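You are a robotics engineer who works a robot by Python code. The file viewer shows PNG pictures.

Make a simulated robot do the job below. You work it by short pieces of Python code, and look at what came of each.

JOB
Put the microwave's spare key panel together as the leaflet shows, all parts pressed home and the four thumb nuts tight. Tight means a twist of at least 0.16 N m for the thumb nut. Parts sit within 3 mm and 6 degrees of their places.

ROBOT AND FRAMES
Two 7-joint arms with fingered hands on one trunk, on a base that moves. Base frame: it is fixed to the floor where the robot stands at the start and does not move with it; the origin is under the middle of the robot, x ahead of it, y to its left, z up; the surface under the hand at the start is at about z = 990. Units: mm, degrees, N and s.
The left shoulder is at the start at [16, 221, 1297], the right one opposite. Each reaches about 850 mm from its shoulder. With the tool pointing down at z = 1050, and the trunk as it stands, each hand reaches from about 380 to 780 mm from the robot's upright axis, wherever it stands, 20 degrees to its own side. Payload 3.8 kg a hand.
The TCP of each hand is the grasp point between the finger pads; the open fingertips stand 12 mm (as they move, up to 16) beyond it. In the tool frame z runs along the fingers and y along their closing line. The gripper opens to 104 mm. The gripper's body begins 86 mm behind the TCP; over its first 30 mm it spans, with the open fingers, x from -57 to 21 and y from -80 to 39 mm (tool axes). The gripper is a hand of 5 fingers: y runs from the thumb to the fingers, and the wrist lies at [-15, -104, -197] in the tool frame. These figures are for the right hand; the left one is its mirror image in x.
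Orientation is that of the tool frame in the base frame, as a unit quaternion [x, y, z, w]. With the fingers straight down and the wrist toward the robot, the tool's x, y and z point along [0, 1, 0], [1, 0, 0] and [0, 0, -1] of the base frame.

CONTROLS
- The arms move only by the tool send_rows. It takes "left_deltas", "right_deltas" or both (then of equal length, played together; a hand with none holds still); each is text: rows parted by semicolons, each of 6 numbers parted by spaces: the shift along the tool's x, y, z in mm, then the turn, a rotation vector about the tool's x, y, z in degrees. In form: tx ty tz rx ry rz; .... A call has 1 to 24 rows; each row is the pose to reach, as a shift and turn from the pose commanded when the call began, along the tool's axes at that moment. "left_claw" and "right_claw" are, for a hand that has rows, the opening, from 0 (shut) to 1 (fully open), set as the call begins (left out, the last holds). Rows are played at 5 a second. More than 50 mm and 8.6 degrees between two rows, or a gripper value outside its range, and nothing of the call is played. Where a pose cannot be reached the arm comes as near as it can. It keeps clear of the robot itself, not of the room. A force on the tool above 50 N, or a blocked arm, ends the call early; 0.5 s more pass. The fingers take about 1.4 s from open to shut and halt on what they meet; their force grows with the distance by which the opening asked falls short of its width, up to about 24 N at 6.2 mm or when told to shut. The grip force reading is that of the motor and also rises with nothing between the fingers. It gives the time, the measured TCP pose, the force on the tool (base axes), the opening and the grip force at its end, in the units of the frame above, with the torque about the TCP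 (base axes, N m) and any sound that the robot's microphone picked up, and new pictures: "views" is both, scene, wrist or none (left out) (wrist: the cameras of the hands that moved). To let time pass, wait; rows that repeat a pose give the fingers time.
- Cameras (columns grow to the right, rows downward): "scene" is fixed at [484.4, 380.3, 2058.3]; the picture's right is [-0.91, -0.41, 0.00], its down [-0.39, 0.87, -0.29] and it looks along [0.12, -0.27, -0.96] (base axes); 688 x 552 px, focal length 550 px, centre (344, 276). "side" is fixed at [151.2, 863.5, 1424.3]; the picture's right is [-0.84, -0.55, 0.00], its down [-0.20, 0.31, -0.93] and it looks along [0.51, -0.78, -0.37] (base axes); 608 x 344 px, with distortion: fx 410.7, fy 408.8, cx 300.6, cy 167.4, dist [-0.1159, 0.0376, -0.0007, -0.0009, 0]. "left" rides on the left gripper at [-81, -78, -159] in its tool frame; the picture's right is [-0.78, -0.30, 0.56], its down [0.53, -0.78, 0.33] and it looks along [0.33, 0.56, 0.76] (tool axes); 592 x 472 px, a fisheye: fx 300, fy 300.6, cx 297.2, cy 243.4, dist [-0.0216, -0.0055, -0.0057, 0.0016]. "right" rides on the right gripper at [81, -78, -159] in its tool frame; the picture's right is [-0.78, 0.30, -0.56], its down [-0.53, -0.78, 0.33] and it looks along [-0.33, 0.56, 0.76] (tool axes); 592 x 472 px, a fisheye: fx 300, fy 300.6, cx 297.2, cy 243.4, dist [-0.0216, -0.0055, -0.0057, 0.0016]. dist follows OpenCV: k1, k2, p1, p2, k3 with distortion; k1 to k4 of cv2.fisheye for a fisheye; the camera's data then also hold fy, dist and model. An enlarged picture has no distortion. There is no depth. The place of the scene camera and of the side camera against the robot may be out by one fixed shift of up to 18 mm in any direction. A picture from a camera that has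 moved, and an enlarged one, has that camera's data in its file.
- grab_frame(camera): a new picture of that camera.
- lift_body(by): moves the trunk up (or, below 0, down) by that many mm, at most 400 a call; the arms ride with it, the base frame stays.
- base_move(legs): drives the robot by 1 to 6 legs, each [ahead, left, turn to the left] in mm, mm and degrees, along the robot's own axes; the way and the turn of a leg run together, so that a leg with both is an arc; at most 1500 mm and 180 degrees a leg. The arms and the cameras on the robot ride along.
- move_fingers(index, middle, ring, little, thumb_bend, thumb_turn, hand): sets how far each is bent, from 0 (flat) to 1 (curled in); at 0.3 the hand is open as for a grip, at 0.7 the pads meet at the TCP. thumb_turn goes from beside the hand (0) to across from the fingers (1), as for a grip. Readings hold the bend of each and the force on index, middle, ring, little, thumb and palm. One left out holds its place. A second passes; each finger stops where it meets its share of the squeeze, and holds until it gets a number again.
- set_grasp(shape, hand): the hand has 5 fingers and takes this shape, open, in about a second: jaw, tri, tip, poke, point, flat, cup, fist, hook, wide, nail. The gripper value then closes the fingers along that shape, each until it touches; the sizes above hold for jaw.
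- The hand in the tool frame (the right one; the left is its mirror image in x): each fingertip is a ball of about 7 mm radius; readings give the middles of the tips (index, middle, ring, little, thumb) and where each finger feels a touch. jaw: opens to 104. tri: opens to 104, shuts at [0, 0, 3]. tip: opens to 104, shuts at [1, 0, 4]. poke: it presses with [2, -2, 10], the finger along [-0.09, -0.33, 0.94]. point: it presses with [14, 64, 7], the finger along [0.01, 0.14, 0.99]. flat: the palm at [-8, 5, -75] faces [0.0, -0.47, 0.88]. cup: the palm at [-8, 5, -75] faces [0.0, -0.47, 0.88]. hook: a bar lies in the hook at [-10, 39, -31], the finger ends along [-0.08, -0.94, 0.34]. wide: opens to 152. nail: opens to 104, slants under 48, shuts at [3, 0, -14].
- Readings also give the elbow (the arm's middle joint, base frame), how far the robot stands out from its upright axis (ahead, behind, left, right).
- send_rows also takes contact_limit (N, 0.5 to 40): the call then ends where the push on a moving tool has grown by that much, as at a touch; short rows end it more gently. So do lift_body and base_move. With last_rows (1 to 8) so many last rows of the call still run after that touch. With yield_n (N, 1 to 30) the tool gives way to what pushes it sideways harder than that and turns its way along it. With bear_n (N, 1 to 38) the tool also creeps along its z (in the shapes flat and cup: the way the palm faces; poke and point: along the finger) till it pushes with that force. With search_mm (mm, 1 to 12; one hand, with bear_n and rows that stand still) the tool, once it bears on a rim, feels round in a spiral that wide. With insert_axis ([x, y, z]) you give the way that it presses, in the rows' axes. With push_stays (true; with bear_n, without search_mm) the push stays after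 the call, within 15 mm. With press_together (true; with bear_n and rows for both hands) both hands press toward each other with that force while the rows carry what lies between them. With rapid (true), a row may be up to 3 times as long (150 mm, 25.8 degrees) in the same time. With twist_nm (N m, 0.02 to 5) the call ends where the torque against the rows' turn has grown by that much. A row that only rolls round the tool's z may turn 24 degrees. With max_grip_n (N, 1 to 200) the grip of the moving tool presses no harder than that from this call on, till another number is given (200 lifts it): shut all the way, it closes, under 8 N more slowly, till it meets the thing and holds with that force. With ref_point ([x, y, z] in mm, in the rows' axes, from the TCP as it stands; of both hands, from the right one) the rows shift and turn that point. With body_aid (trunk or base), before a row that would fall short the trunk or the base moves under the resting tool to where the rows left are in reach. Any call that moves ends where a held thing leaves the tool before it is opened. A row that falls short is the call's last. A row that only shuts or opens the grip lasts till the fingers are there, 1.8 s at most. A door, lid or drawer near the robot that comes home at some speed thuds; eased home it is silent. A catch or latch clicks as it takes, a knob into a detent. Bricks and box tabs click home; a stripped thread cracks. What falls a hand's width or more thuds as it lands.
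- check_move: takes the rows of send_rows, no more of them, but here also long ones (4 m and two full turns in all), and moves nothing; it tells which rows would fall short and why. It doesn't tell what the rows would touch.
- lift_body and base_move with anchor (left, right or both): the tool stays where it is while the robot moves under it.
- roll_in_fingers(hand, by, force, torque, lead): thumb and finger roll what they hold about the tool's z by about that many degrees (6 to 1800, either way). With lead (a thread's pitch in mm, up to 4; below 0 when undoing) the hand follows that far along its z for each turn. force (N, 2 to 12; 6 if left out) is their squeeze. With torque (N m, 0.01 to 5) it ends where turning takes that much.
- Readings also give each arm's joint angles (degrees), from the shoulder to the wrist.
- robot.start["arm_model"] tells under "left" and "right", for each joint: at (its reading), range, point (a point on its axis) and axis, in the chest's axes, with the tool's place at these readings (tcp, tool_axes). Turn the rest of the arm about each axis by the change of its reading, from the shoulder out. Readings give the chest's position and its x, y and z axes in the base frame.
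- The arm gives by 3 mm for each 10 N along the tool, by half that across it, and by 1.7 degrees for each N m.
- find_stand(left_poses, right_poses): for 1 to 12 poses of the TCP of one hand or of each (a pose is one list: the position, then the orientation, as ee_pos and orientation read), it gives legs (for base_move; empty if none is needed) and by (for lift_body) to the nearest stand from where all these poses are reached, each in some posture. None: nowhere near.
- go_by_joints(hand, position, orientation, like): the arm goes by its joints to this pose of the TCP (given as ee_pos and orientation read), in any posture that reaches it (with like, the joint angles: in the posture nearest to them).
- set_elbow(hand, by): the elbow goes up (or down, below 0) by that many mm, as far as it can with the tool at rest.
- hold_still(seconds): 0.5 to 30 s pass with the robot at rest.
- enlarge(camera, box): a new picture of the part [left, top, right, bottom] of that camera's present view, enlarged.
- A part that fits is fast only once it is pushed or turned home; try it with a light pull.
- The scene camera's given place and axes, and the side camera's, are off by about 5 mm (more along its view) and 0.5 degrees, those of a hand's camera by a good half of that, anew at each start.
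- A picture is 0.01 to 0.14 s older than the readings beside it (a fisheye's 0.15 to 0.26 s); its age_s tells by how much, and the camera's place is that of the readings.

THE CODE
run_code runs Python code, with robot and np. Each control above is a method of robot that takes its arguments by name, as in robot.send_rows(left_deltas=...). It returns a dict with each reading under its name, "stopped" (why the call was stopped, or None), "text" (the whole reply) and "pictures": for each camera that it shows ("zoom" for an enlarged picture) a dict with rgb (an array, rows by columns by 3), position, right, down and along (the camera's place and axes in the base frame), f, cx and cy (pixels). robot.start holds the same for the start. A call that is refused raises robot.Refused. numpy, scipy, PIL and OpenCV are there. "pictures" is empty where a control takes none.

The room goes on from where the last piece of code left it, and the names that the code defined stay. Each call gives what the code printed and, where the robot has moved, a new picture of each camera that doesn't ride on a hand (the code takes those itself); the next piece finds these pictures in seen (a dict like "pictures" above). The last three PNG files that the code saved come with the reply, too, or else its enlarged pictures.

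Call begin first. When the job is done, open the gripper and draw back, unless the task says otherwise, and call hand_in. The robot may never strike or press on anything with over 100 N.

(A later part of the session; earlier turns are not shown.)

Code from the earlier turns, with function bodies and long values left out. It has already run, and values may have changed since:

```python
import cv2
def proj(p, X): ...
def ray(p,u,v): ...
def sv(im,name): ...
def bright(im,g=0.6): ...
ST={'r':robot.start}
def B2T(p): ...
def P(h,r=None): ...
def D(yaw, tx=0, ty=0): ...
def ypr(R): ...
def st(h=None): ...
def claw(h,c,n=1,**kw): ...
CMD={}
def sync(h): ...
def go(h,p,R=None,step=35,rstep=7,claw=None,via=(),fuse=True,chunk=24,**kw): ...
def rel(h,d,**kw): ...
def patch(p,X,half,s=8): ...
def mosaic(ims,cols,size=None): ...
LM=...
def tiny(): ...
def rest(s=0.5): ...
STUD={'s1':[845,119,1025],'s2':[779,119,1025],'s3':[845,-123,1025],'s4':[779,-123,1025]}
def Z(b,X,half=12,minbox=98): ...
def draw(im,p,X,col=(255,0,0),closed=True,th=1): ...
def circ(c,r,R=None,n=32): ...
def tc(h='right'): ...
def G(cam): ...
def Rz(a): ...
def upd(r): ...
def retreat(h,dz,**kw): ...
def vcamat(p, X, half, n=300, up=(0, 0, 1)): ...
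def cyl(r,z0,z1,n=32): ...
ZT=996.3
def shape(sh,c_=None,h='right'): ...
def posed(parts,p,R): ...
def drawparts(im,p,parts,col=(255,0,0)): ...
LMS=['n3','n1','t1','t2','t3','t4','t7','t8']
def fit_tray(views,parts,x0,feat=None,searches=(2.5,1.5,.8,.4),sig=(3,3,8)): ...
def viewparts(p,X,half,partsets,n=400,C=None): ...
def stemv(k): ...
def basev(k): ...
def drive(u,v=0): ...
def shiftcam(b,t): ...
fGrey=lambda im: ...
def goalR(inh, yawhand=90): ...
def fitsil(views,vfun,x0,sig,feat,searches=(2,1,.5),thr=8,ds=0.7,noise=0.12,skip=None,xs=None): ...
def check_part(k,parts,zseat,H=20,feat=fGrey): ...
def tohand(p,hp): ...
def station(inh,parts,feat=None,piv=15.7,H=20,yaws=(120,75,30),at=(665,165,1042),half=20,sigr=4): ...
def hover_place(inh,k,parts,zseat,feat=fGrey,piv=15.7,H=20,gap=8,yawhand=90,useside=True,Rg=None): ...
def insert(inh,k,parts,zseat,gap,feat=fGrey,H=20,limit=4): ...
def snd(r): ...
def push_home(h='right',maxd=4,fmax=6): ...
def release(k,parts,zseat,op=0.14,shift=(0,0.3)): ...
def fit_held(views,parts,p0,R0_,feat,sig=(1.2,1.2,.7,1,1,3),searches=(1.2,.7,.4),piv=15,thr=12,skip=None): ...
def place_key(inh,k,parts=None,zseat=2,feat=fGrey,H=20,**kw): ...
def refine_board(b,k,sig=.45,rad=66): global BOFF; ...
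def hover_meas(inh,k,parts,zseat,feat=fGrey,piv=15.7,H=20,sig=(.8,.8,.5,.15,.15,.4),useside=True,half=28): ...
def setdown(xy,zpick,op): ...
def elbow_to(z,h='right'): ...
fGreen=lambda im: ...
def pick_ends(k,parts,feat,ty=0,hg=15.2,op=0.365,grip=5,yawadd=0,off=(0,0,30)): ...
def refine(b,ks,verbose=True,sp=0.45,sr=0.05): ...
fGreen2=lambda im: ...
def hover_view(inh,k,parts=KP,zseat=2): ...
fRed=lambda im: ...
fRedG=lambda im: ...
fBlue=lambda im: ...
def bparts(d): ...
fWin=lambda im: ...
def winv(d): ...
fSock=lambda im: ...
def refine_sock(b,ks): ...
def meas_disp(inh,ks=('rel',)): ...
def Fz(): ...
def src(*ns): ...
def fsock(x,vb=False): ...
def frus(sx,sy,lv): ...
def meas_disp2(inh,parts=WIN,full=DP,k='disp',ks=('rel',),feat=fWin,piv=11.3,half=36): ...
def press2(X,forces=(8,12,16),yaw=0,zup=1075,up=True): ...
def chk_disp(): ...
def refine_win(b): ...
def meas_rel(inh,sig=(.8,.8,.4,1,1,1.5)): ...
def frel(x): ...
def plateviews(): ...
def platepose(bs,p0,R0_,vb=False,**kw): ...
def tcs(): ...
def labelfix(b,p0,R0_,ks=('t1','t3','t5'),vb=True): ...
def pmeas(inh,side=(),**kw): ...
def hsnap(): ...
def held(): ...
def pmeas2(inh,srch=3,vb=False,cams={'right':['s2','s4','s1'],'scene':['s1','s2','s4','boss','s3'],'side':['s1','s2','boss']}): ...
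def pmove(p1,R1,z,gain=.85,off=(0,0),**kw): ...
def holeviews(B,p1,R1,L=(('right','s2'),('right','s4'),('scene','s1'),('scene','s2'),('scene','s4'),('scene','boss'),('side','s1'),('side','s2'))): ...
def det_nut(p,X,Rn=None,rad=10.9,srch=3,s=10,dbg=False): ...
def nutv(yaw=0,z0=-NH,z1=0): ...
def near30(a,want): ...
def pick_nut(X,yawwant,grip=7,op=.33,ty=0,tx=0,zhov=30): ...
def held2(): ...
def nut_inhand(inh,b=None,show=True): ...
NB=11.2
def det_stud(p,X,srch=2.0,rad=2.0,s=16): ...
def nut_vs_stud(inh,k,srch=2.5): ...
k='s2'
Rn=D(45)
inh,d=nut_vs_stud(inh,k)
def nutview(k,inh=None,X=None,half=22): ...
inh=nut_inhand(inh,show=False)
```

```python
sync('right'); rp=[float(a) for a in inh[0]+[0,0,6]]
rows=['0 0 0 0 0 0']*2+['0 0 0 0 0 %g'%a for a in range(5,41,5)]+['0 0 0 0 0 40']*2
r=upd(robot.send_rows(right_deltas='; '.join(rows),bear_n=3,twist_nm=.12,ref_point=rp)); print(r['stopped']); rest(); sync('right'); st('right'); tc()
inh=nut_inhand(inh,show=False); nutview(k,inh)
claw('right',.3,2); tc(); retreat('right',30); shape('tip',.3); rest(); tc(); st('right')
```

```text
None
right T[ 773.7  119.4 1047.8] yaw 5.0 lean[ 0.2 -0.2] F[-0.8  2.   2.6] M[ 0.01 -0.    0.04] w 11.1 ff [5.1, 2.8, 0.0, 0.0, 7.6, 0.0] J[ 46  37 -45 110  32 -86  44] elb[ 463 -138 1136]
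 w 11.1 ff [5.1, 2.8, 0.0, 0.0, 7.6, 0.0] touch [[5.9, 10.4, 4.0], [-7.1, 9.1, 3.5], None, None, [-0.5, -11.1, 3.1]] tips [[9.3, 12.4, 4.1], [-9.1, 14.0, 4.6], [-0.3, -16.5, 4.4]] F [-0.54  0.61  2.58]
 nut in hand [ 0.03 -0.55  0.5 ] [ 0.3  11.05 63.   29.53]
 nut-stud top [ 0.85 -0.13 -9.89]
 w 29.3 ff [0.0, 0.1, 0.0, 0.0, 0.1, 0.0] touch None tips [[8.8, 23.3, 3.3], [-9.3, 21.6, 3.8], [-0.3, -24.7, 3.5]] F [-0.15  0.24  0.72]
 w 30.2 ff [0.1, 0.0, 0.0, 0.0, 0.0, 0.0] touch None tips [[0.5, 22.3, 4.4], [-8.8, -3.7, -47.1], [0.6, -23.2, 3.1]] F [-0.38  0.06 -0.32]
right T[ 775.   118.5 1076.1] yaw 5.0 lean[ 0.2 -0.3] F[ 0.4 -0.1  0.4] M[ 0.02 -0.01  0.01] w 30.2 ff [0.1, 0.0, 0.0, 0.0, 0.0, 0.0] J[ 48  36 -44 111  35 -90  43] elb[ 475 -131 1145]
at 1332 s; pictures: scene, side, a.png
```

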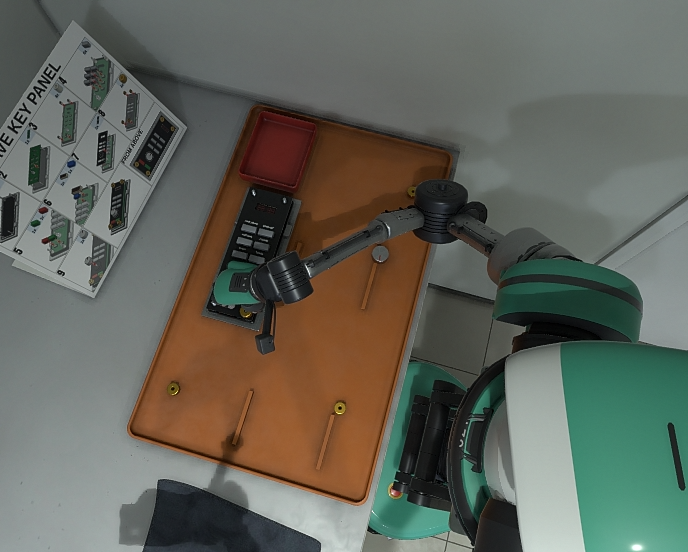

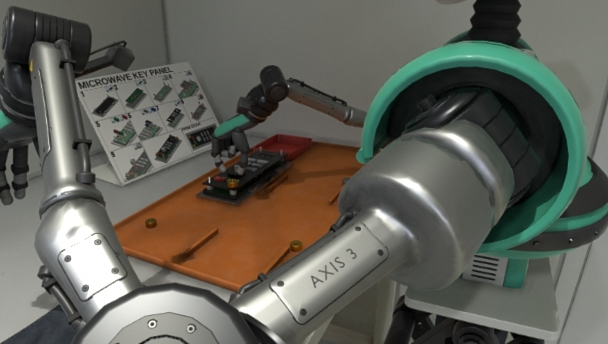

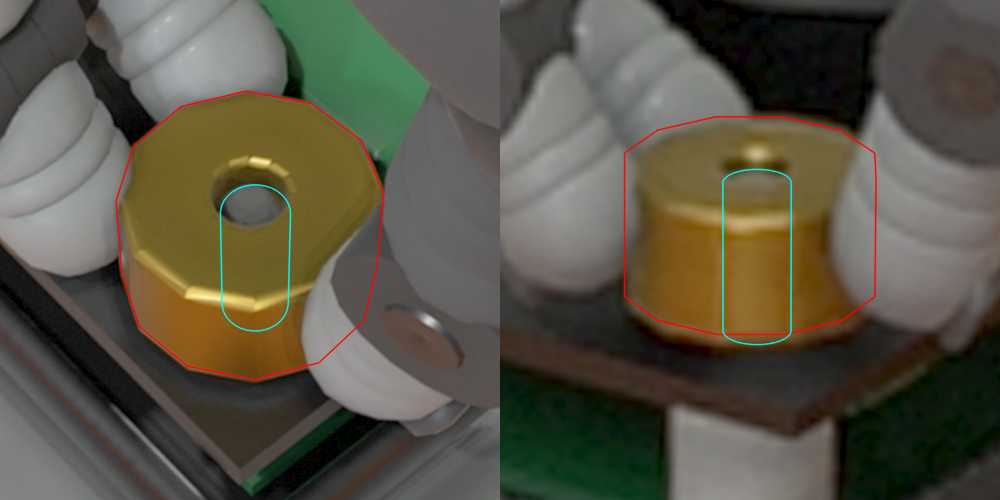

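```python
NZ={}
def nut_state(k,z0=None,show=True):
    rest(); b=G('right'); z=z0 or NZ.get(k,1046.8); p=Z(b,np.r_[STUD[k][:2],z-4],20); d=det_nut(p,np.r_[STUD[k][:2],z],srch=3); S,sc_=det_stud(p,STUD[k]+(d[0]-STUD[k])*[1,1,0]*.5,2.2)
    o,w=ray(p,*proj(p,d[0])[0]); t=((S-o)[:2]@w[:2])/(w[:2]@w[:2]); X=o+t*w
    sc=G('scene'); ps=Z(sc,np.r_[STUD[k][:2],z],18)
    print(' nut',k,'outline z',round(X[2],2),'lateral',np.round((X-S)[:2],2),'phase',round(d[4],1),'inl',d[3],'stud',np.round((S-STUD[k])[:2],2),round(sc_,1))
    if show:
        sets=[(posed([nutv(0,-NB,0)],X,Rz(d[4])),(255,0,0))]; C=X-[0,0,5]; q=vcamat(p,C,20,500); im=bright(q['rgb']).copy(); drawparts(im,q,sets[0][0]); draw(im,q,circ(S,2.0),(0,255,255))
        X2=np.r_[STUD[k][:2],X[2]]; sv(mosaic([im,viewparts(Z(G('side'),C,24),C,20,[(posed([nutv(0,-NB,0)],X2,Rz(d[4])),(255,0,0))],500)],2),'a.png')
    NZ[k]=X[2]; return X,d[4],b
X,ph,b=nut_state('s2')
corr=CMD['right'][0]-b['hp'][0]; Rn=D(near30(ph,12)); mid=np.array([.4,-.6,3.7]); tg=X+[0,0,-3.2]-Rn.apply(mid)+corr*[1,1,.5]
go('right',tg+[0,0,14],Rn,step=6,fuse=False); r=go('right',tg,Rn,step=2.5,contact_limit=2,fuse=False); rest(); tc(); st('right')
if not r['stopped']:
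    r=upd(robot.roll_in_fingers(hand='right',by=360,force=6,torque=.1,lead=1.0)); print([l for l in r['text'].split('\n') if not l.startswith(('left_','chest'))]); rest(); sync('right'); st('right'); tc()
    X,ph,b=nut_state('s2')
```

```text
nut s2 outline z 1047.06 lateral [0.09 0.1 ] phase 7.8 inl 56 stud [0.77 0.08] 8.1
 w 30.2 ff [0.0, 0.0, 0.1, 0.0, 0.0, 0.1] touch None tips [[0.5, 22.3, 4.4], [-8.8, -3.7, -47.1], [0.6, -23.2, 3.1]] F [-0.09  0.24  0.2 ]
right T[ 774.   120.2 1047. ] yaw 7.5 lean[-0.1  0.1] F[ 0.1 -0.8 -0.1] M[-0.04  0.02 -0.02] w 30.2 ff [0.0, 0.0, 0.1, 0.0, 0.0, 0.1] J[ 45  37 -44 110  34 -84  41] elb[ 460 -137 1139]
['time_s: 1356.7', 'right_ee_pos: [749.8, 225.2, 1047.8]', 'right_orientation: [0.605, 0.796, 0.0, -0.001]', 'right_contact_force: [0.1, -0.1, -0.2]', 'right_mean force: [0.39, 0.22, 0.03]', 'right_moment: [0.02, -0.01, 0.0]', 'right_gripper_width: 23.0', 'right_gripper_force: 0.0', 'right_shape: tip', 'right_bend: [0.6, 0.96, 0.97, 0.99, 0.63, 1.0]', 'right_finger forces: [0.0, 0.1, 0.1, 0.0, 0.0, 0.0]', 'right_fingertips: [[4.8, 19.6, 5.7], [-8.2, -2.8, -51.3], [-25.0, -5.5, -58.9], [-36.8, -6.5, -65.6], [-6.1, -20.8, 4.1]]', 'right_joint angles: [45.0, 37.1, -44.3, 110.0, 34.1, -84.3, 40.7]', 'right_elbow: [471.4, -72.4, 1131.7]', 'trunk travel left (down, up): [-369.0, 87.0]', 'robot x, y, heading: [222.8, 276.9, 7.8]', 'stands out: [562.0, 376.0, 559.0, 458.0]', 'fingers rolled: 362.0', 'strokes: 9']
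right T[ 773.9  118.8 1047.9] yaw 7.5 lean[-0.1  0.1] F[0.  0.  0.2] M[0.   0.   0.03] w 24.0 ff [0.1, 0.0, 0.0, 0.0, 0.0, 0.1] J[ 45  37 -44 110  34 -84  41] elb[ 457 -137 1132]
 w 24.0 ff [0.1, 0.0, 0.0, 0.0, 0.0, 0.1] touch None tips [[0.8, 21.1, 3.9], [-7.4, -2.5, -47.5], [-0.8, -20.4, 3.3]] F [ 0.28  0.53 -0.25]
 nut s2 outline z 1045.73 lateral [-0.03 -0.04] phase 19.1 inl 68 stud [ 0.93 -0.67] 15.5
at 1358 s; pictures: scene, side, a.png
```

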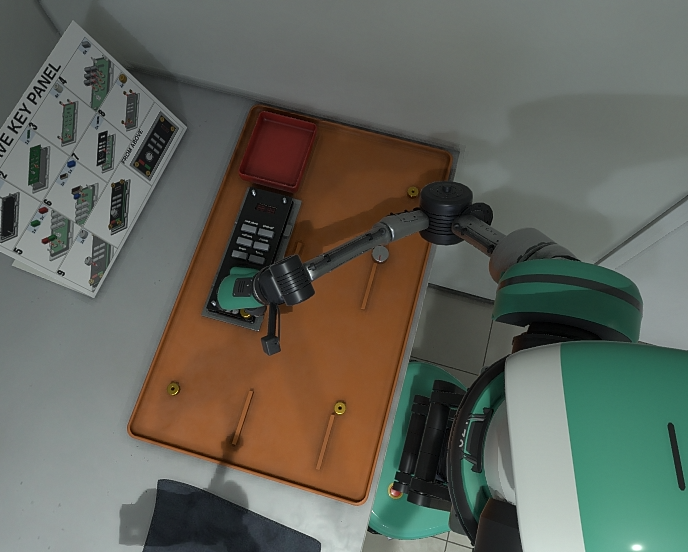

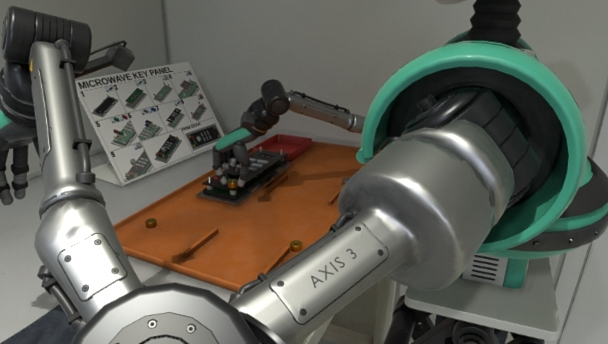

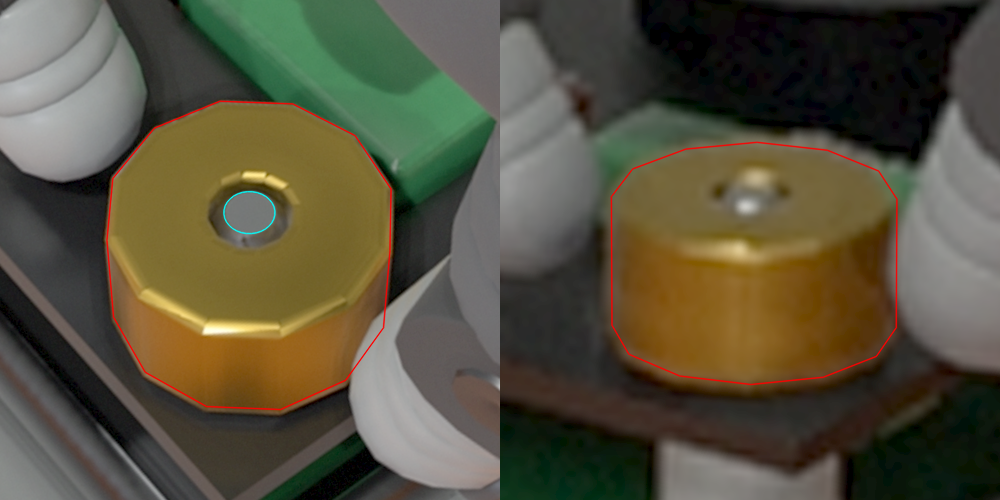

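```python
def roll(by,**kw):
    r=upd(robot.roll_in_fingers(hand='right',by=by,**kw)); keep=[l for l in r['text'].split('\n') if not l.startswith(('left_','chest','right_','trunk','robot x','stands'))]; print(keep,np.round(B2T(r['right_moment']),2)); rest(); sync('right'); return r
def centre_on(X,b,dz=-3.3,yaw=None,mid=np.array([.3,-.4,3.7])):
    corr=CMD['right'][0]-b['hp'][0]; Rn=CMD['right'][1] if yaw is None else D(yaw); tg=X+[0,0,dz]-Rn.apply(mid)+corr*[1,1,.7]
    return go('right',tg,Rn,step=2.5,contact_limit=2.5,fuse=False)
centre_on(X,b,yaw=7.5); r=roll(540,force=6,torque=.1,lead=1.3); st('right'); X,ph,b=nut_state('s2')
if not r['stopped']:
    centre_on(X,b,yaw=7.5); r=roll(540,force=6,torque=.1,lead=1.3); st('right'); X,ph,b=nut_state('s2')
```

```text
['time_s: 1388.9', 'fingers rolled: 542.0', 'strokes: 14'] [-0.   -0.02 -0.02]
right T[ 772.5  120.  1044.7] yaw 7.5 lean[-0.1  0.1] F[0.  0.  0.4] M[-0.01 -0.01 -0.03] w 25.6 ff [0.0, 0.0, 0.0, 0.0, 0.1, 0.0] J[ 45  37 -44 110  34 -84  41] elb[ 459 -138 1135]
 nut s2 outline z 1043.71 lateral [0.07 0.09] phase 3.4 inl 71 stud [ 0.   -0.25] 11.2
STOPPED: the twist at the wrist rose to the torque asked for
['time_s: 1444.7', 'fingers rolled: 249.0', 'strokes: 7', 'stopped: the twist at the wrist rose to the torque asked for'] [-0.04 -0.04  0.  ]
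right T[ 772.9  128.6 1046.7] yaw 82.9 lean[-0.5 -2.6] F[-0.7  0.9  0. ] M[ 0.01 -0.01  0.02] w 65.4 ff [0.0, 0.0, 0.0, 0.0, 0.1, 0.0] J[ 57  34 -48  83  84 -82 -47] elb[ 499 -124 1176]
 nut s2 outline z 1043.35 lateral [ 0.08 -0.13] phase 13.3 inl 74 stud [-0.03 -0.64] 13.1
at 1446 s; pictures: scene, side, a.png
```

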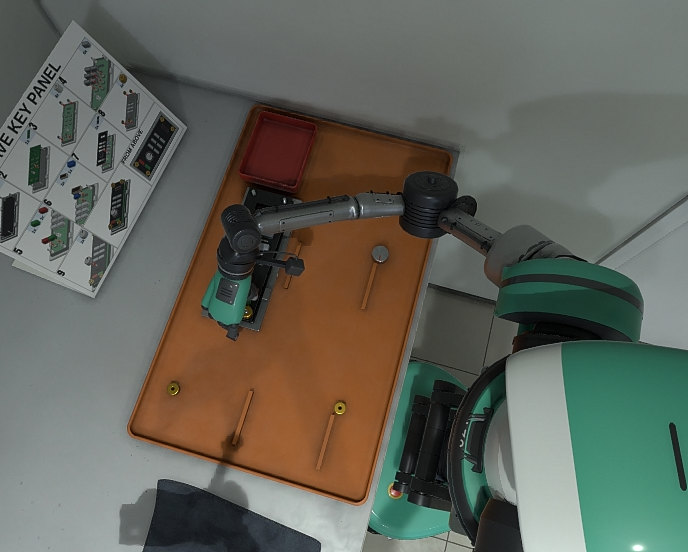

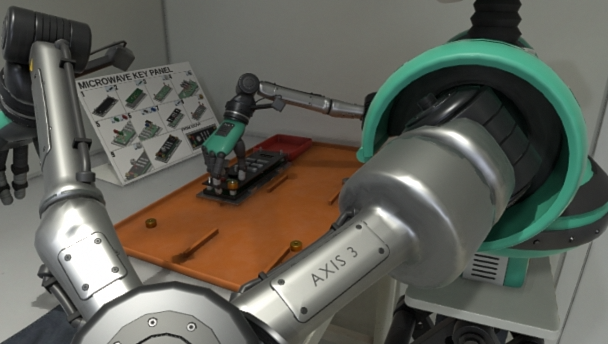

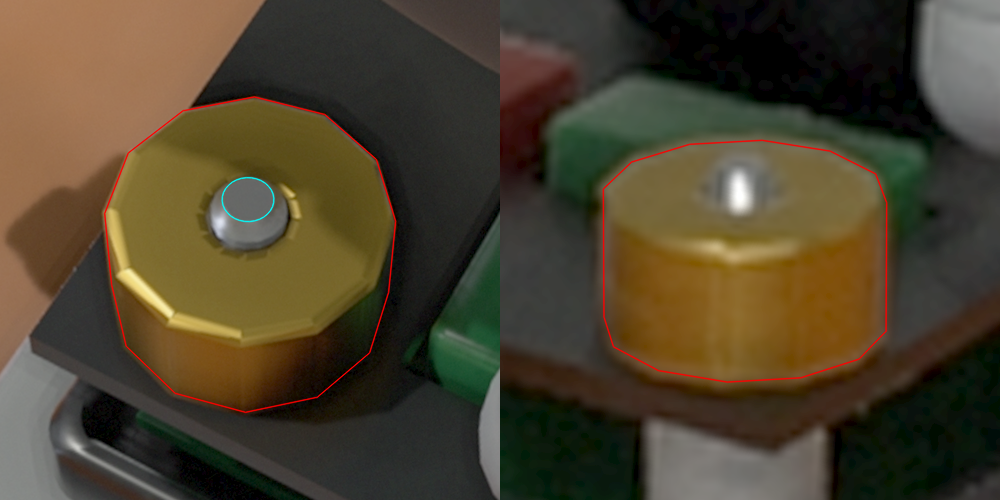

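```python
def Mz(n=6):
    m=[];f=[]
    for i in range(n): r=rest(); m.append(B2T(r['right_moment'])); f.append(B2T(r['right_mean force']))
    return np.mean(m,0),np.mean(f,0)
tc(); retreat('right',28); Rn=D(near30(ph,42)); go('right',np.r_[STUD['s2'][:2],1075]-Rn.apply([0,-.7,0]),Rn,step=8,rstep=6); shape('tri',.29); X,ph,b=nut_state('s2')
def grip_nut(X,ph,b,yaw,dz=-3.4,grip=200):
    corr=CMD['right'][0]-b['hp'][0]; Rn=D(near30(ph,yaw)); mid=np.array([0.1,-.7,3.7]); tg=X+[0,0,dz]-Rn.apply(mid)+corr*[1,1,.7]
    go('right',tg+[0,0,13],Rn,step=6,fuse=False); r=go('right',tg,Rn,step=2,contact_limit=2,fuse=False)
    if r['stopped']: tc(); raise RuntimeError('touch')
    m0,f0=Mz(8); claw('right',0,4,max_grip_n=grip); m,f=Mz(4); tc(); print(' M0',np.round(m0,3),'gripped M',np.round(m,3),'F',np.round(f,1)); return m0
m0=grip_nut(X,ph,b,42); st('right'); nutview('s2',X=X)
```

```text
w 65.4 ff [0.0, 0.1, 0.1, 0.1, 0.0, 0.0] touch None tips [[0.4, 39.2, 4.0], [-8.6, -4.5, -48.2], [0.0, -41.2, 3.6]] F [ 0.12  0.   -0.06]
 nut s2 outline z 1043.52 lateral [0.  0.1] phase 12.9 inl 64 stud [ 0.82 -0.3 ] 11.1
 w 0.0 ff [19.1, 0.0, 0.0, 0.1, 44.9, 0.0] touch [[12.2, 7.5, 6.2], None, None, None, [-3.0, -8.9, 6.7]] tips [[12.8, 7.9, 6.1], [-10.2, -4.3, 0.9], [-3.8, -6.3, 0.4]] F [ 6.51 -5.32  7.47]
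 M0 [ 0.003 -0.018  0.005] gripped M [-0.175 -0.059  0.012] F [ 6.7 -5.5  6. ]
right T[ 777.3  116.5 1047.2] yaw 43.0 lean[ 0.7 -0.5] F[ 7.7 -5.1  7.2] M[-0.23 -0.04 -0.01] w 0.0 ff [19.1, 0.0, 0.0, 0.1, 44.9, 0.0] J[ 49  43 -46 102  62 -70   0] elb[ 460 -161 1161]
at 1464 s; pictures: scene, side, a.png
```

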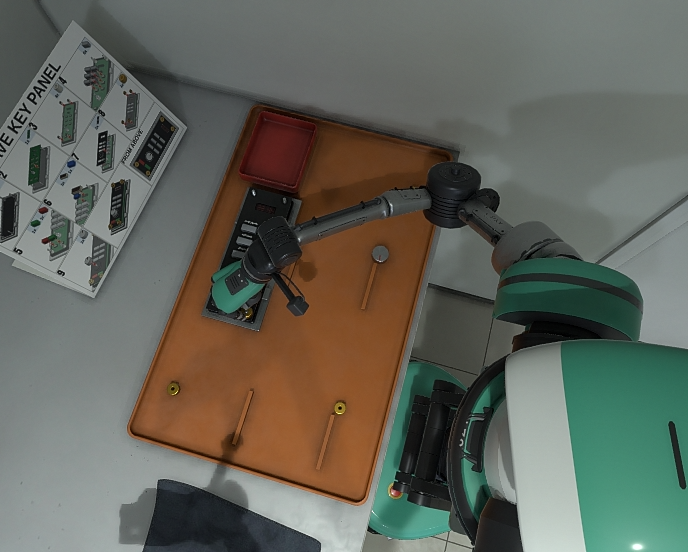

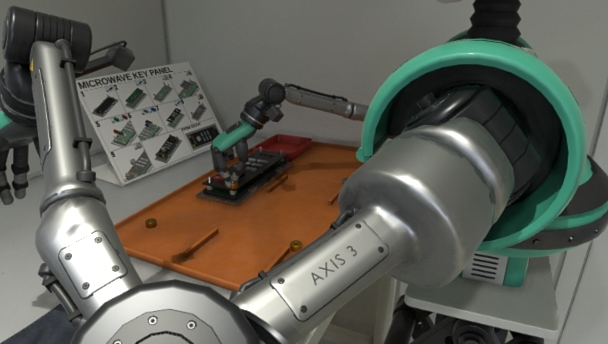

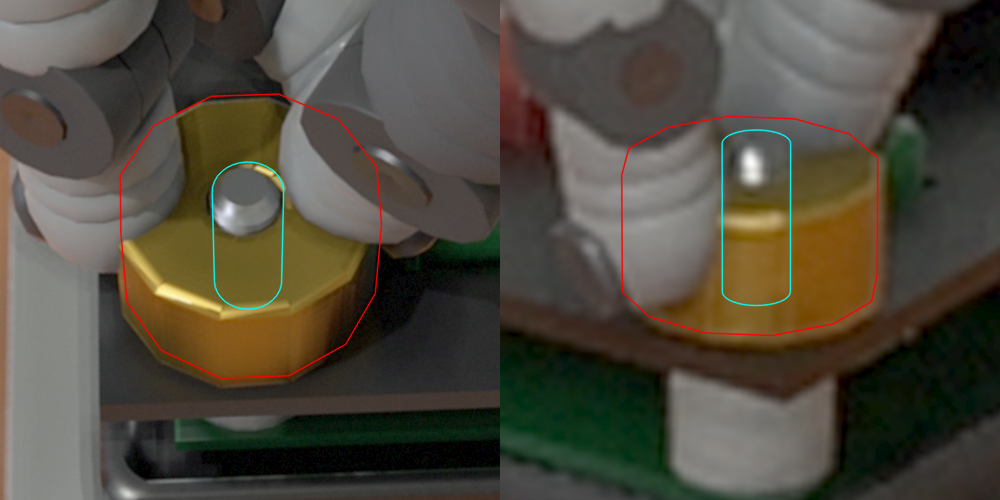

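```python
claw('right',.3,3,max_grip_n=10); tc(); retreat('right',28); shape('tip',.29); Rn=D(42); go('right',np.r_[STUD['s2'][:2],1072],Rn,step=6); X,ph,b=nut_state('s2')
def grip_nut(X,ph,b,yaw,dz=-3.6,grip=18,mid=np.array([0.3,-.4,3.7])):
    corr=CMD['right'][0]-b['hp'][0]; Rn=D(near30(ph,yaw)); tg=X+[0,0,dz]-Rn.apply(mid)+corr*[1,1,.7]
    go('right',tg+[0,0,13],Rn,step=6,fuse=False); r=go('right',tg,Rn,step=2,contact_limit=2,fuse=False)
    if r['stopped']: tc(); raise RuntimeError('touch')
    m0,f0=Mz(8); claw('right',0,4,max_grip_n=8); rest(); tc(); claw('right',0,3,max_grip_n=grip); m,f=Mz(4); tc(); print(' M0',np.round(m0,3),'gripped M',np.round(m,3),'F',np.round(f,1)); return m0
m0=grip_nut(X,ph,b,42); st('right'); nutview('s2',X=X)
```

```text
w 32.4 ff [0.1, 0.1, 0.0, 0.1, 0.1, 0.1] touch None tips [[8.3, 23.4, 4.1], [-9.4, 21.5, 4.5], [-0.5, -24.0, 3.0]] F [ 1.01 -0.16  1.05]
 nut s2 outline z 1043.39 lateral [0.   0.05] phase 3.1 inl 70 stud [ 0.49 -0.51] 11.9
 w 16.0 ff [6.2, 0.0, 0.0, 0.0, 6.8, 0.0] touch [[0.8, 9.7, 4.0], None, None, None, [0.6, -12.8, 2.8]] tips [[0.9, 13.0, 4.1], [-7.3, -2.2, -58.7], [-0.1, -15.6, 3.8]] F [-0.29 -0.31 -0.4 ]
 w 13.7 ff [20.9, 0.0, 0.0, 0.0, 17.1, 0.1] touch [[2.6, 9.5, 3.1], None, None, None, [0.4, -12.0, 2.5]] tips [[2.1, 12.2, 4.2], [-8.1, -2.8, -58.8], [0.7, -14.5, 2.4]] F [-2.35  2.5   0.07]
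 M0 [-0.002 -0.005  0.006] gripped M [0.018 0.003 0.12 ] F [-2.5  3.4  0.1]
right T[ 773.1  120.4 1043.9] yaw 33.3 lean[0.2 0.3] F[-2.2  2.6 -0.7] M[ 0.01 -0.    0.19] w 13.7 ff [20.9, 0.0, 0.0, 0.0, 17.1, 0.1] J[ 48  43 -46 106  54 -71  13] elb[ 456 -161 1153]
at 1485 s; pictures: scene, side, a.png
```

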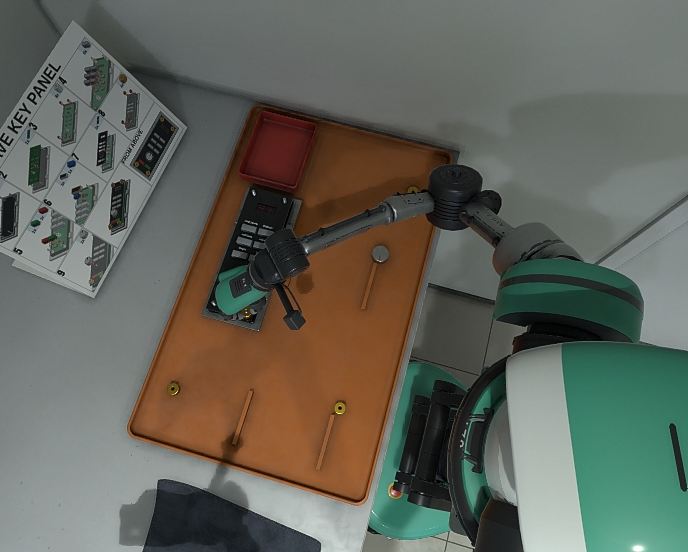

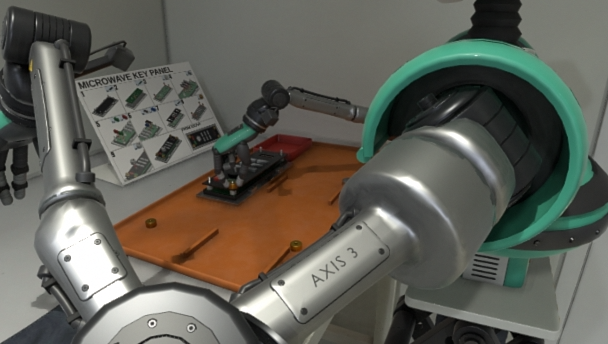

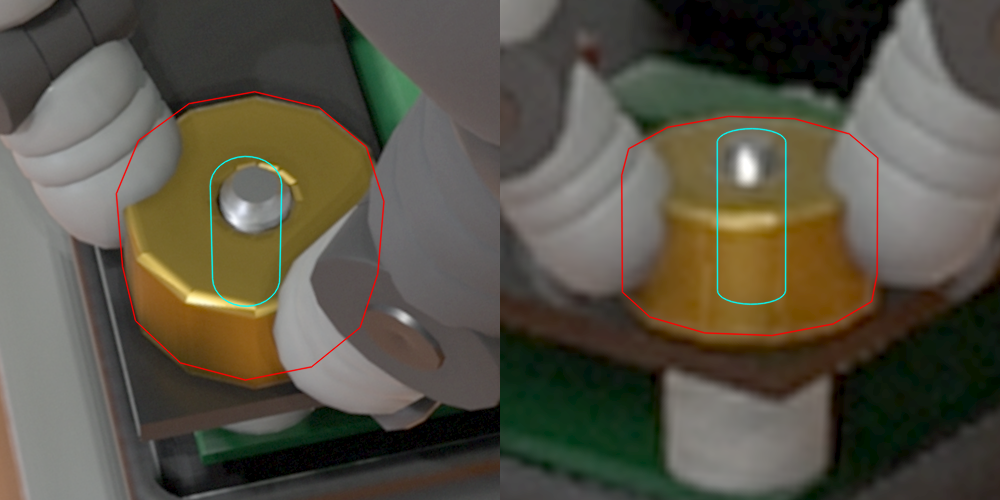

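```python
def nut_phase(k,z=1043.35):
    b=G('right'); X=np.r_[STUD[k][:2],z]; d=det_nut(Z(b,X-[0,0,4],20),X,srch=2); return round(d[4],1),d[3]
def turnstep(a,k):
    p,R=CMD['right']; c=np.r_[STUD[k][:2],p[2]]; c=p+R.apply([.3,-.4,0]); Q=Rz(-a)
    return go('right',c+Q.apply(p-c),Q*R,rstep=2,fuse=False)
m,f=Mz(6); print(np.round(m,3),np.round(f,1),nut_phase('s2'))
for i in range(8):
    if m[2]>.23: break
    turnstep(3,'s2'); m,f=Mz(4); print(i,'yaw',round(ypr(P('right')[1])[0],1),'M',np.round(m,3),'F',np.round(f,1),nut_phase('s2'),ST['r']['right_finger forces'],ST['r']['right_gripper_width'])
    if ST['r']['right_gripper_width']<9: break
tc(); nutview('s2',X=X)
```

```text
[0.022 0.012 0.032] [ 2.3 10.4  0.1] (3.3, 26)
SHORT right 9.2 0.8
0 yaw 30.4 M [0.039 0.01  0.04 ] F [ 3.6 12.   0.2] (3.2, 28) [20.3, 0.0, 0.0, 0.0, 0.1, 0.0] 5.2
 w 5.2 ff [20.3, 0.0, 0.0, 0.0, 0.1, 0.0] touch [[2.1, 6.5, 2.6], None, None, None, None] tips [[1.1, 7.2, 2.5], [-8.9, -3.2, -59.3], [9.9, 5.0, -3.3]] F [ 3.8  11.78  0.3 ]
at 1491 s; pictures: scene, side, a.png
```

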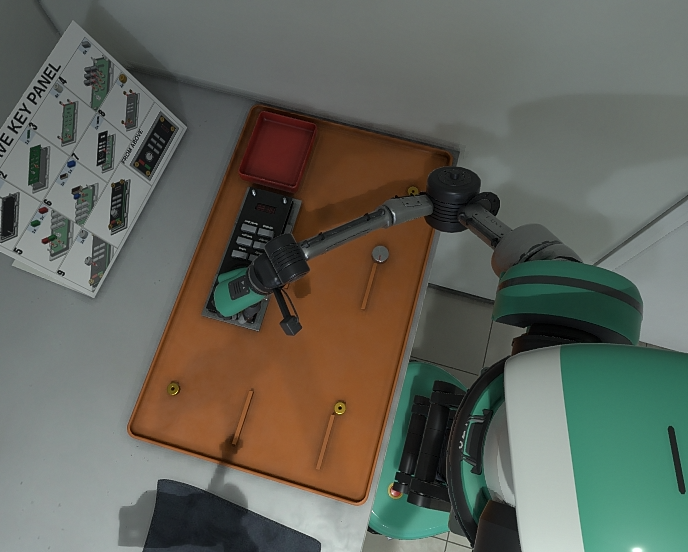

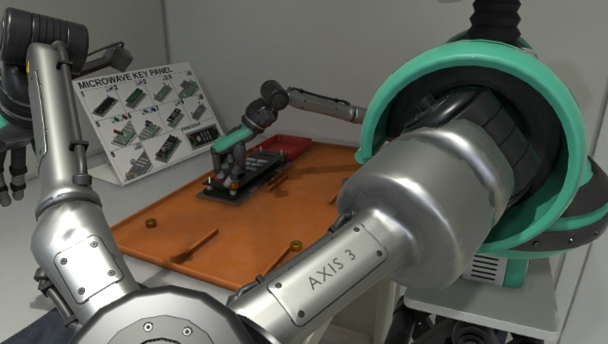

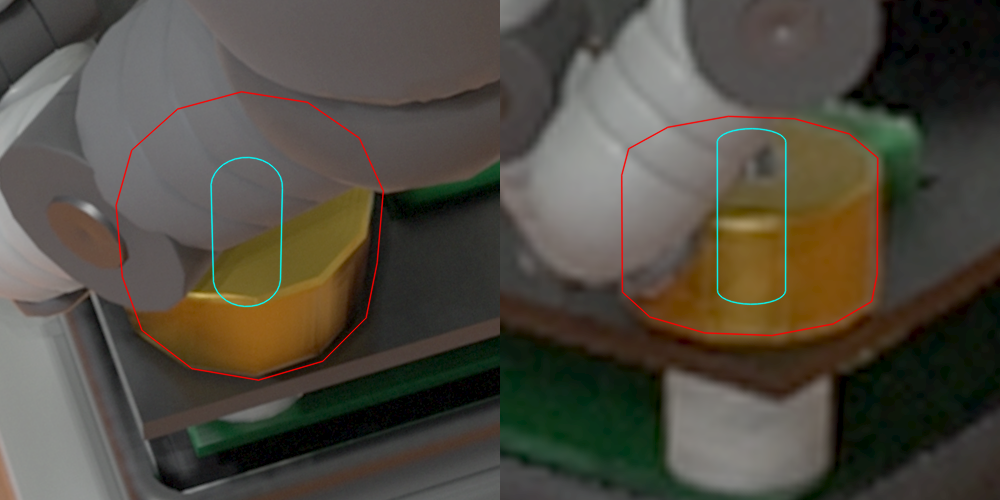

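```python
claw('right',.3,3,max_grip_n=10); tc(); retreat('right',26); Rn=D(33); go('right',np.r_[STUD['s2'][:2],1070],Rn,step=6); X,ph,b=nut_state('s2'); tc()
def down_on(X,ph,b,yaw,dz=-3.8,mid=np.array([0.3,-.4,3.7])):
    corr=CMD['right'][0]-b['hp'][0]; Rn=D(near30(ph,yaw)); tg=X+[0,0,dz]-Rn.apply(mid)+corr*[1,1,.7]
    go('right',tg+[0,0,13],Rn,step=6,fuse=False); r=go('right',tg,Rn,step=2,contact_limit=2,fuse=False)
    if r['stopped']: tc(); raise RuntimeError('touch')
def twist(k,grip=11,ang=36,lim=.2,da=3,op=.29):
    claw('right',0,3,max_grip_n=grip); tc(); print(' M',np.round(B2T(ST['r']['right_moment']),2))
    r=upd(robot.send_rows(right_deltas='; '.join('0 0 0 0 0 %g'%a for a in np.arange(da,ang+.1,da)),twist_nm=lim,ref_point=[.3,-.4,4]))
    ms=[B2T(r['right_moment'])[2]]; print(' yaw',round(ypr(P('right')[1])[0],1)); tc()
    for i in range(2): r2=rest(); ms.append(B2T(r2['right_moment'])[2])
    tc(); print(' Mz',np.round(ms,3),'phase',nut_phase(k)); claw('right',op,3); rest(); sync('right'); print(' open: phase',nut_phase(k),'Mz',np.round(B2T(ST['r']['right_moment'])[2],2)); return r,ms
down_on(X,ph,b,40); print(nut_phase('s2')); r,ms=twist('s2'); nutview('s2',X=X)
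```

```text
w 31.1 ff [0.1, 0.0, 0.1, 0.0, 0.2, 0.0] touch None tips [[-0.3, 23.0, 3.8], [-9.3, -4.3, -48.0], [-0.1, -23.9, 2.6]] F [0.28 0.95 0.33]
 nut s2 outline z 1043.27 lateral [-0.01 -0.04] phase 4.0 inl 71 stud [ 0.16 -1.38] 12.5
 w 30.8 ff [0.0, 0.0, 0.0, 0.0, 0.0, 0.0] touch None tips [[-0.3, 23.0, 3.8], [-9.3, -4.3, -48.0], [-0.1, -23.9, 2.6]] F [ 0.24  0.12 -0.19]
STOPPED: stopped in row 7 (right hand): the force on the tool changed by as much as was asked; the commanded pose now lies on the row's line, as far along as the tool got
 w 31.0 ff [0.6, 0.0, 0.1, 0.1, 0.1, 0.1] touch [[1.5, 23.9, 11.9], None, None, None, None] tips [[0.4, 21.7, 4.1], [-9.3, -4.3, -48.0], [-0.1, -23.9, 2.6]] F [0.01 0.81 1.4 ]
Traceback (most recent call last):
  File "code183", line 12, in <module>
    down_on(X,ph,b,40); print(nut_phase('s2')); r,ms=twist('s2'); nutview('s2',X=X)
    ~~~~~~~^^^^^^^^^^^
  File "code183", line 5, in down_on
    if r['stopped']: tc(); raise RuntimeError('touch')
                           ^^^^^^^^^^^^^^^^^^^^^^^^^^^
RuntimeError: touch
at 1500 s; pictures: scene, side, a.png
```

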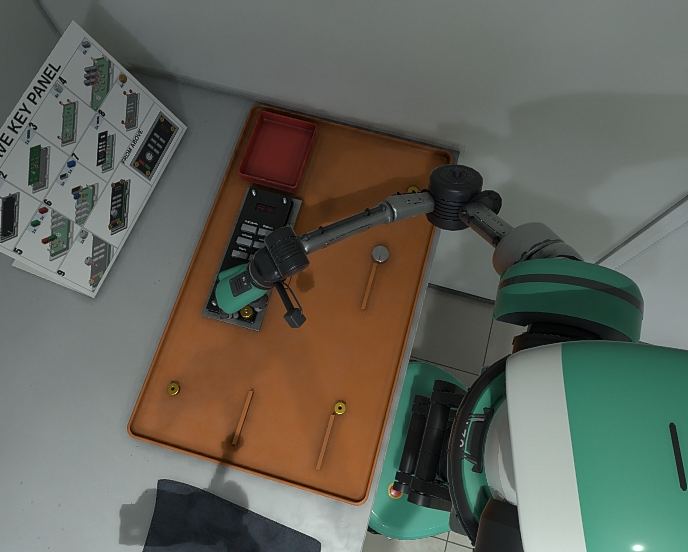

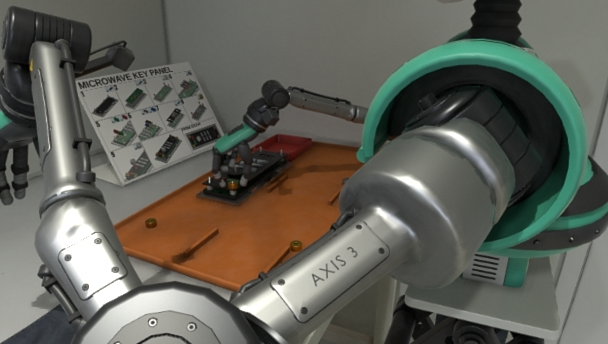

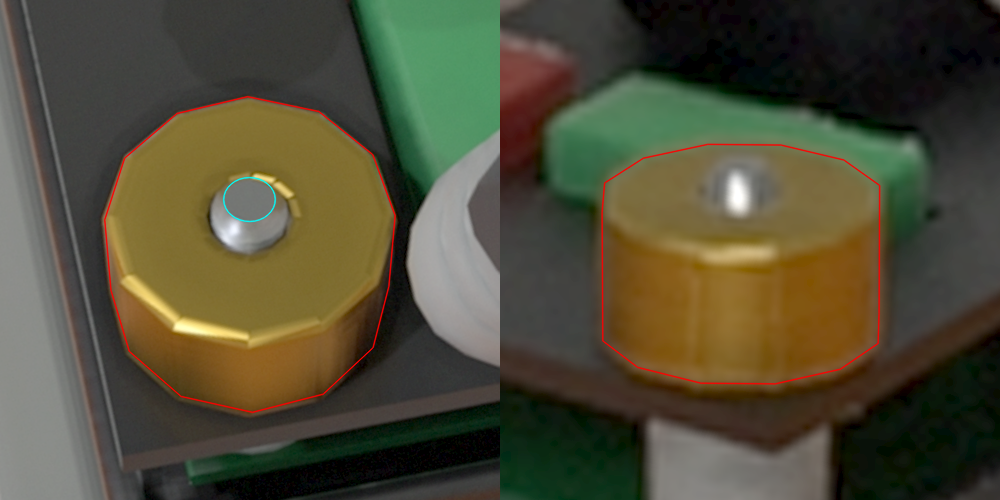

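```python
rel('right',[0,0,.7],fuse=False); rest(); st('right'); print(nut_phase('s2')); r,ms=twist('s2'); nutview('s2',X=X)
```

```text
right T[ 773.9  118.  1044.2] yaw 33.9 lean[0.1 0.1] F[ 0.2 -0.2  0. ] M[0.   0.01 0.  ] w 30.8 ff [0.0, 0.0, 0.0, 0.0, 0.0, 0.0] J[ 47  43 -45 105  55 -71  12] elb[ 455 -161 1156]
(2.7, 76)
 w 13.2 ff [10.7, 0.1, 0.1, 0.0, 9.5, 0.0] touch [[1.1, 12.3, 4.3], None, None, None, [0.3, -10.9, 2.0]] tips [[1.8, 13.7, 3.9], [-9.1, -2.3, -59.9], [-0.6, -13.0, 3.0]] F [0.48 0.56 0.08]
 M [ 0.04  0.01 -0.02]
 yaw -2.0
 w 10.3 ff [9.5, 0.0, 0.1, 0.1, 11.1, 0.0] touch [[0.6, 10.5, 3.6], None, None, None, [-2.0, -10.3, 1.4]] tips [[1.8, 11.0, 3.4], [-9.0, -2.9, -59.2], [-2.6, -11.5, 2.0]] F [ 1.22 -3.5   0.2 ]
 w 11.3 ff [8.4, 0.0, 0.1, 0.0, 11.7, 0.0] touch [[0.5, 8.9, 4.4], None, None, None, [-0.8, -10.8, 2.3]] tips [[1.8, 11.0, 3.4], [-9.0, -2.9, -59.2], [-2.7, -12.0, 2.0]] F [ 1.2  -4.37  0.14]
 Mz [0.09 0.11 0.1 ] phase (20.1, 9)
 open: phase (3.8, 63) Mz -0.01
at 1510 s; pictures: scene, side, a.png
```

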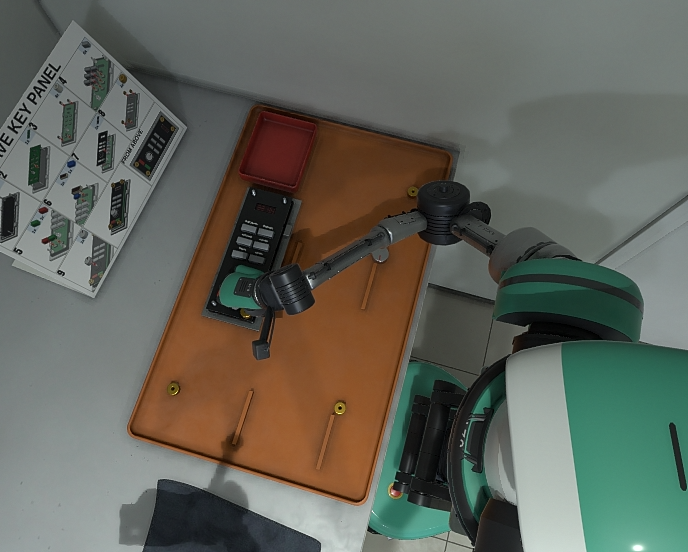

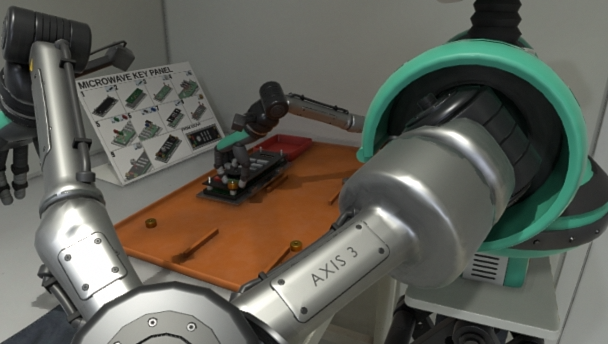

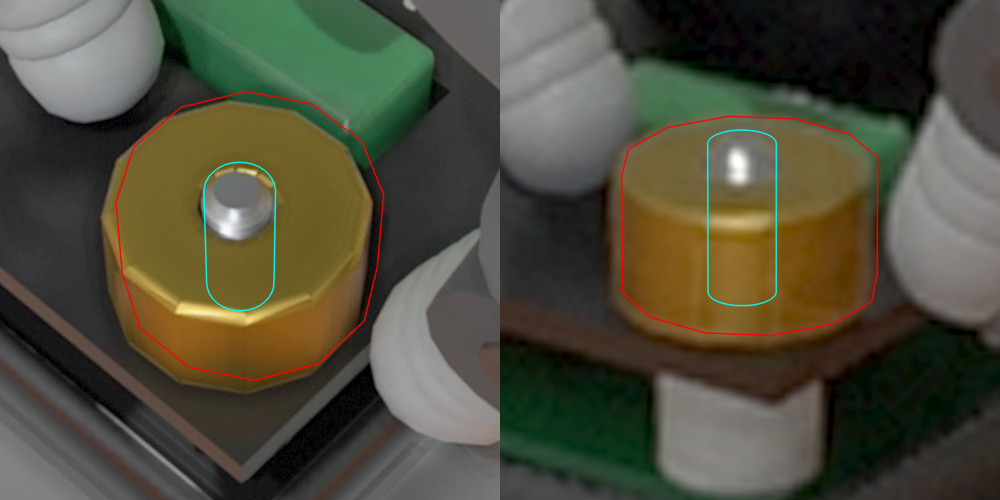

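```python
def swing_to(yaw,k,z=None):
    p,R=CMD['right']; a=yaw-ypr(R)[0]; c=p+R.apply([.3,-.4,0]); Q=Rz(a); pn=c+Q.apply(p-c)
    if z is not None: pn[2]=z
    return go('right',pn,Q*R,rstep=5,fuse=False,contact_limit=3)
rel('right',[0,0,.3],fuse=False); swing_to(33.5,'s2'); X,ph,b=nut_state('s2',show=False); centre_on(X,b,dz=-3.0); rest(); st('right')
for g in (3,6,9,11): claw('right',0,3,max_grip_n=g); tcs()
for i in range(4):
    turnstep(4,'s2'); m,f=Mz(1); print(round(ypr(P('right')[1])[0],1),np.round(m,2),np.round(f,1),nut_phase('s2'),end=''); tc()
claw('right',.29,3); rest(); print(nut_phase('s2')); tiny()
```

```text
nut s2 outline z 1043.28 lateral [-0.02 -0.09] phase 2.6 inl 74 stud [ 0.71 -0.82] 10.4
right T[ 773.8  117.6 1044. ] yaw 33.5 lean[-0.1  0.2] F[ 0.   0.1 -0.1] M[-0.   -0.03  0.  ] w 33.6 ff [0.0, 0.0, 0.0, 0.1, 0.0, 0.0] J[ 47  42 -44 105  54 -72  12] elb[ 455 -157 1153]
  w 16.1 [0.9, 0.0, 0.1, 0.0, 1.6, 0.1] [[12.1, 4.4], None, None, None, [-10.6, 3.0]] [-0.1  -0.16  0.53]
  w 16.0 [3.6, 0.0, 0.1, 0.1, 4.8, 0.1] [[11.8, 3.1], None, None, None, [-11.0, 2.7]] [-0.51 -0.62  0.07]
  w 15.8 [6.3, 0.0, 0.0, 0.0, 8.0, 0.0] [[11.3, 2.5], None, None, None, [-10.3, 2.8]] [-1.29 -0.69  0.34]
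  w 15.7 [7.7, 0.0, 0.1, 0.0, 9.4, 0.0] [[11.1, 2.9], None, None, None, [-10.8, 2.1]] [-1.58 -1.    0.04]
29.4 [0.01 0.01 0.07] [-0.8 -1.2 -0.2] (6.9, 44) w 15.7 ff [8.3, 0.0, 0.1, 0.0, 9.9, 0.1] touch [[1.1, 11.3, 3.0], None, None, None, [-0.6, -11.8, 2.7]] tips [[0.8, 12.7, 2.6], [-9.3, -2.4, -57.6], [-1.5, -13.2, 2.1]] F [-0.76 -1.23 -0.18]
25.4 [-0.   -0.03  0.07] [-0.4 -3.2 -0.2] (6.4, 41) w 14.4 ff [7.4, 0.0, 0.0, 0.0, 9.9, 0.0] touch [[1.2, 11.7, 3.1], None, None, None, [0.5, -10.7, 3.0]] tips [[0.8, 12.7, 2.6], [-9.3, -1.9, -59.7], [0.3, -13.0, 3.8]] F [-0.35 -3.21 -0.22]
21.9 [-0.01 -0.04  0.1 ] [-0.6 -2.5  0.1] (6.1, 42) w 14.3 ff [7.8, 0.0, 0.0, 0.0, 10.3, 0.0] touch [[1.1, 11.1, 3.2], None, None, None, [-0.6, -11.0, 2.6]] tips [[0.8, 12.7, 2.6], [-9.3, -1.9, -59.7], [-1.4, -13.2, 3.5]] F [-0.57 -2.49  0.14]
17.5 [0.   0.   0.13] [-0.4 -3.4  0.1] (6.5, 38) w 14.3 ff [7.9, 0.0, 0.0, 0.0, 10.8, 0.0] touch [[1.9, 10.8, 3.1], None, None, None, [-0.2, -11.0, 2.9]] tips [[0.8, 12.7, 2.6], [-9.3, -1.9, -59.7], [-1.4, -13.2, 3.5]] F [-0.39 -3.41  0.08]
(5.6, 78)
at 1526 s; pictures: scene, side, t.png
```

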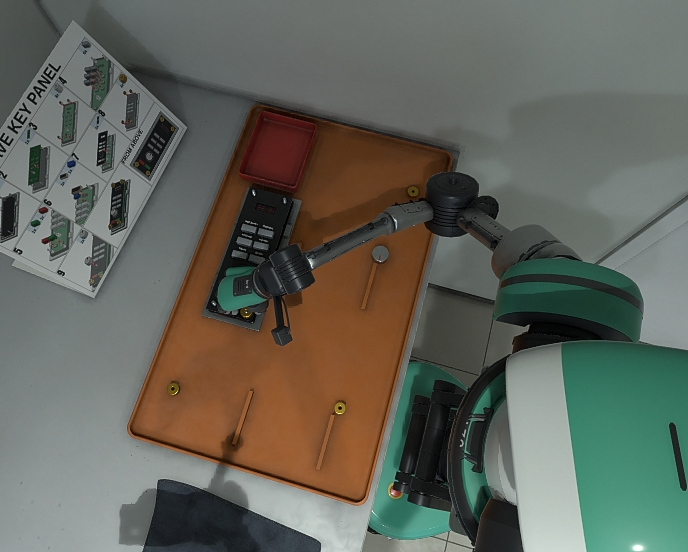

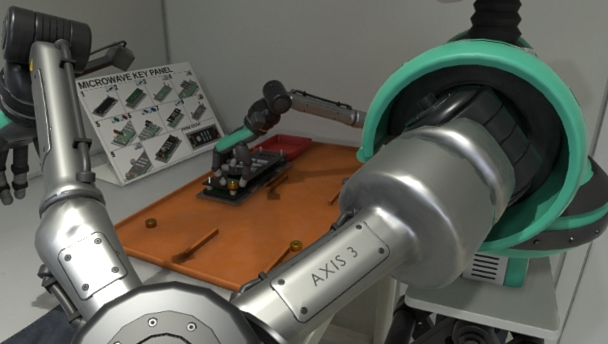

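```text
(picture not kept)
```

```python
retreat('right',45); go('right',[830,230,1085],D(30),step=20,chunk=5); go('right',[865.3,291,1036],D(30),step=12,chunk=4,contact_limit=3); rest(); st('right'); LMS[:]=[]
X=np.r_[LM['n1'][:2],ZT+11.3]; b=G('right'); d=det_nut(Z(b,X,18),X,srch=4); print(d)
down_on(d[0],d[4],b,30,dz=-3.0); rest(); st('right')
for g in (3,6,9,12): claw('right',0,3,max_grip_n=g); tc()
b=G('right'); sv(mosaic([viewparts(Z(b,X,24),X-[0,0,4],22,[],500),viewparts(Z(G('side'),X,24),X-[0,0,4],22,[],500)],2),'a.png')
claw('right',.29,3); tc()
```

```text
right T[ 863.4  291.3 1036. ] yaw 30.3 lean[-0.2 -0. ] F[-0.2  0.7 -0.2] M[-0.01  0.01  0.01] w 31.7 ff [0.0, 0.0, 0.1, 0.0, 0.1, 0.0] J[ 63   7 -55  67  41 -68  16] elb[ 541    9 1177]
(array([ 864.559,  292.378, 1007.6  ]), 0.39794865250587463, 10.71790545259737, 76, 6.684729639917293)
right T[ 865.8  293.7 1008.4] yaw 36.6 lean[0.2 0. ] F[ 0.7 -0.2 -0.3] M[-0.   -0.02  0.01] w 31.7 ff [0.0, 0.0, 0.0, 0.0, 0.1, 0.0] J[ 61   7 -55  63  44 -63   7] elb[ 536   12 1171]
 w 19.5 ff [2.7, 0.0, 0.1, 0.0, 3.1, 0.0] touch [[0.0, 12.2, 3.4], None, None, None, [0.5, -10.6, 2.8]] tips [[1.0, 16.6, 3.8], [-7.8, -3.3, -52.8], [-0.3, -18.0, 3.1]] F [0.03 0.2  0.12]
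 w 18.6 ff [5.2, 0.0, 0.0, 0.1, 5.4, 0.0] touch [[-0.6, 12.4, 4.2], None, None, None, [0.7, -10.1, 3.1]] tips [[-0.2, 16.6, 4.3], [-7.9, -3.0, -57.7], [-0.6, -15.6, 2.4]] F [-0.24  0.03  0.21]
 w 18.4 ff [8.6, 0.0, 0.1, 0.0, 8.7, 0.0] touch [[0.0, 11.9, 3.8], None, None, None, [0.8, -10.0, 3.4]] tips [[-0.2, 16.6, 4.3], [-7.1, -2.3, -57.5], [-0.6, -15.6, 2.4]] F [-0.14 -0.28  0.14]
 w 16.7 ff [11.1, 0.1, 0.0, 0.0, 10.9, 0.0] touch [[0.5, 12.1, 3.7], None, None, None, [0.1, -10.3, 2.7]] tips [[-0.2, 16.6, 4.3], [-7.9, -2.3, -59.4], [-0.6, -15.6, 2.4]] F [-0.23  0.01  0.24]
 w 29.3 ff [0.1, 0.0, 0.0, 0.1, 0.0, 0.0] touch None tips [[0.2, 23.2, 4.2], [-8.8, -4.0, -48.3], [-0.4, -22.8, 3.7]] F [0.   0.09 0.15]
at 1544 s; pictures: scene, side, a.png
```

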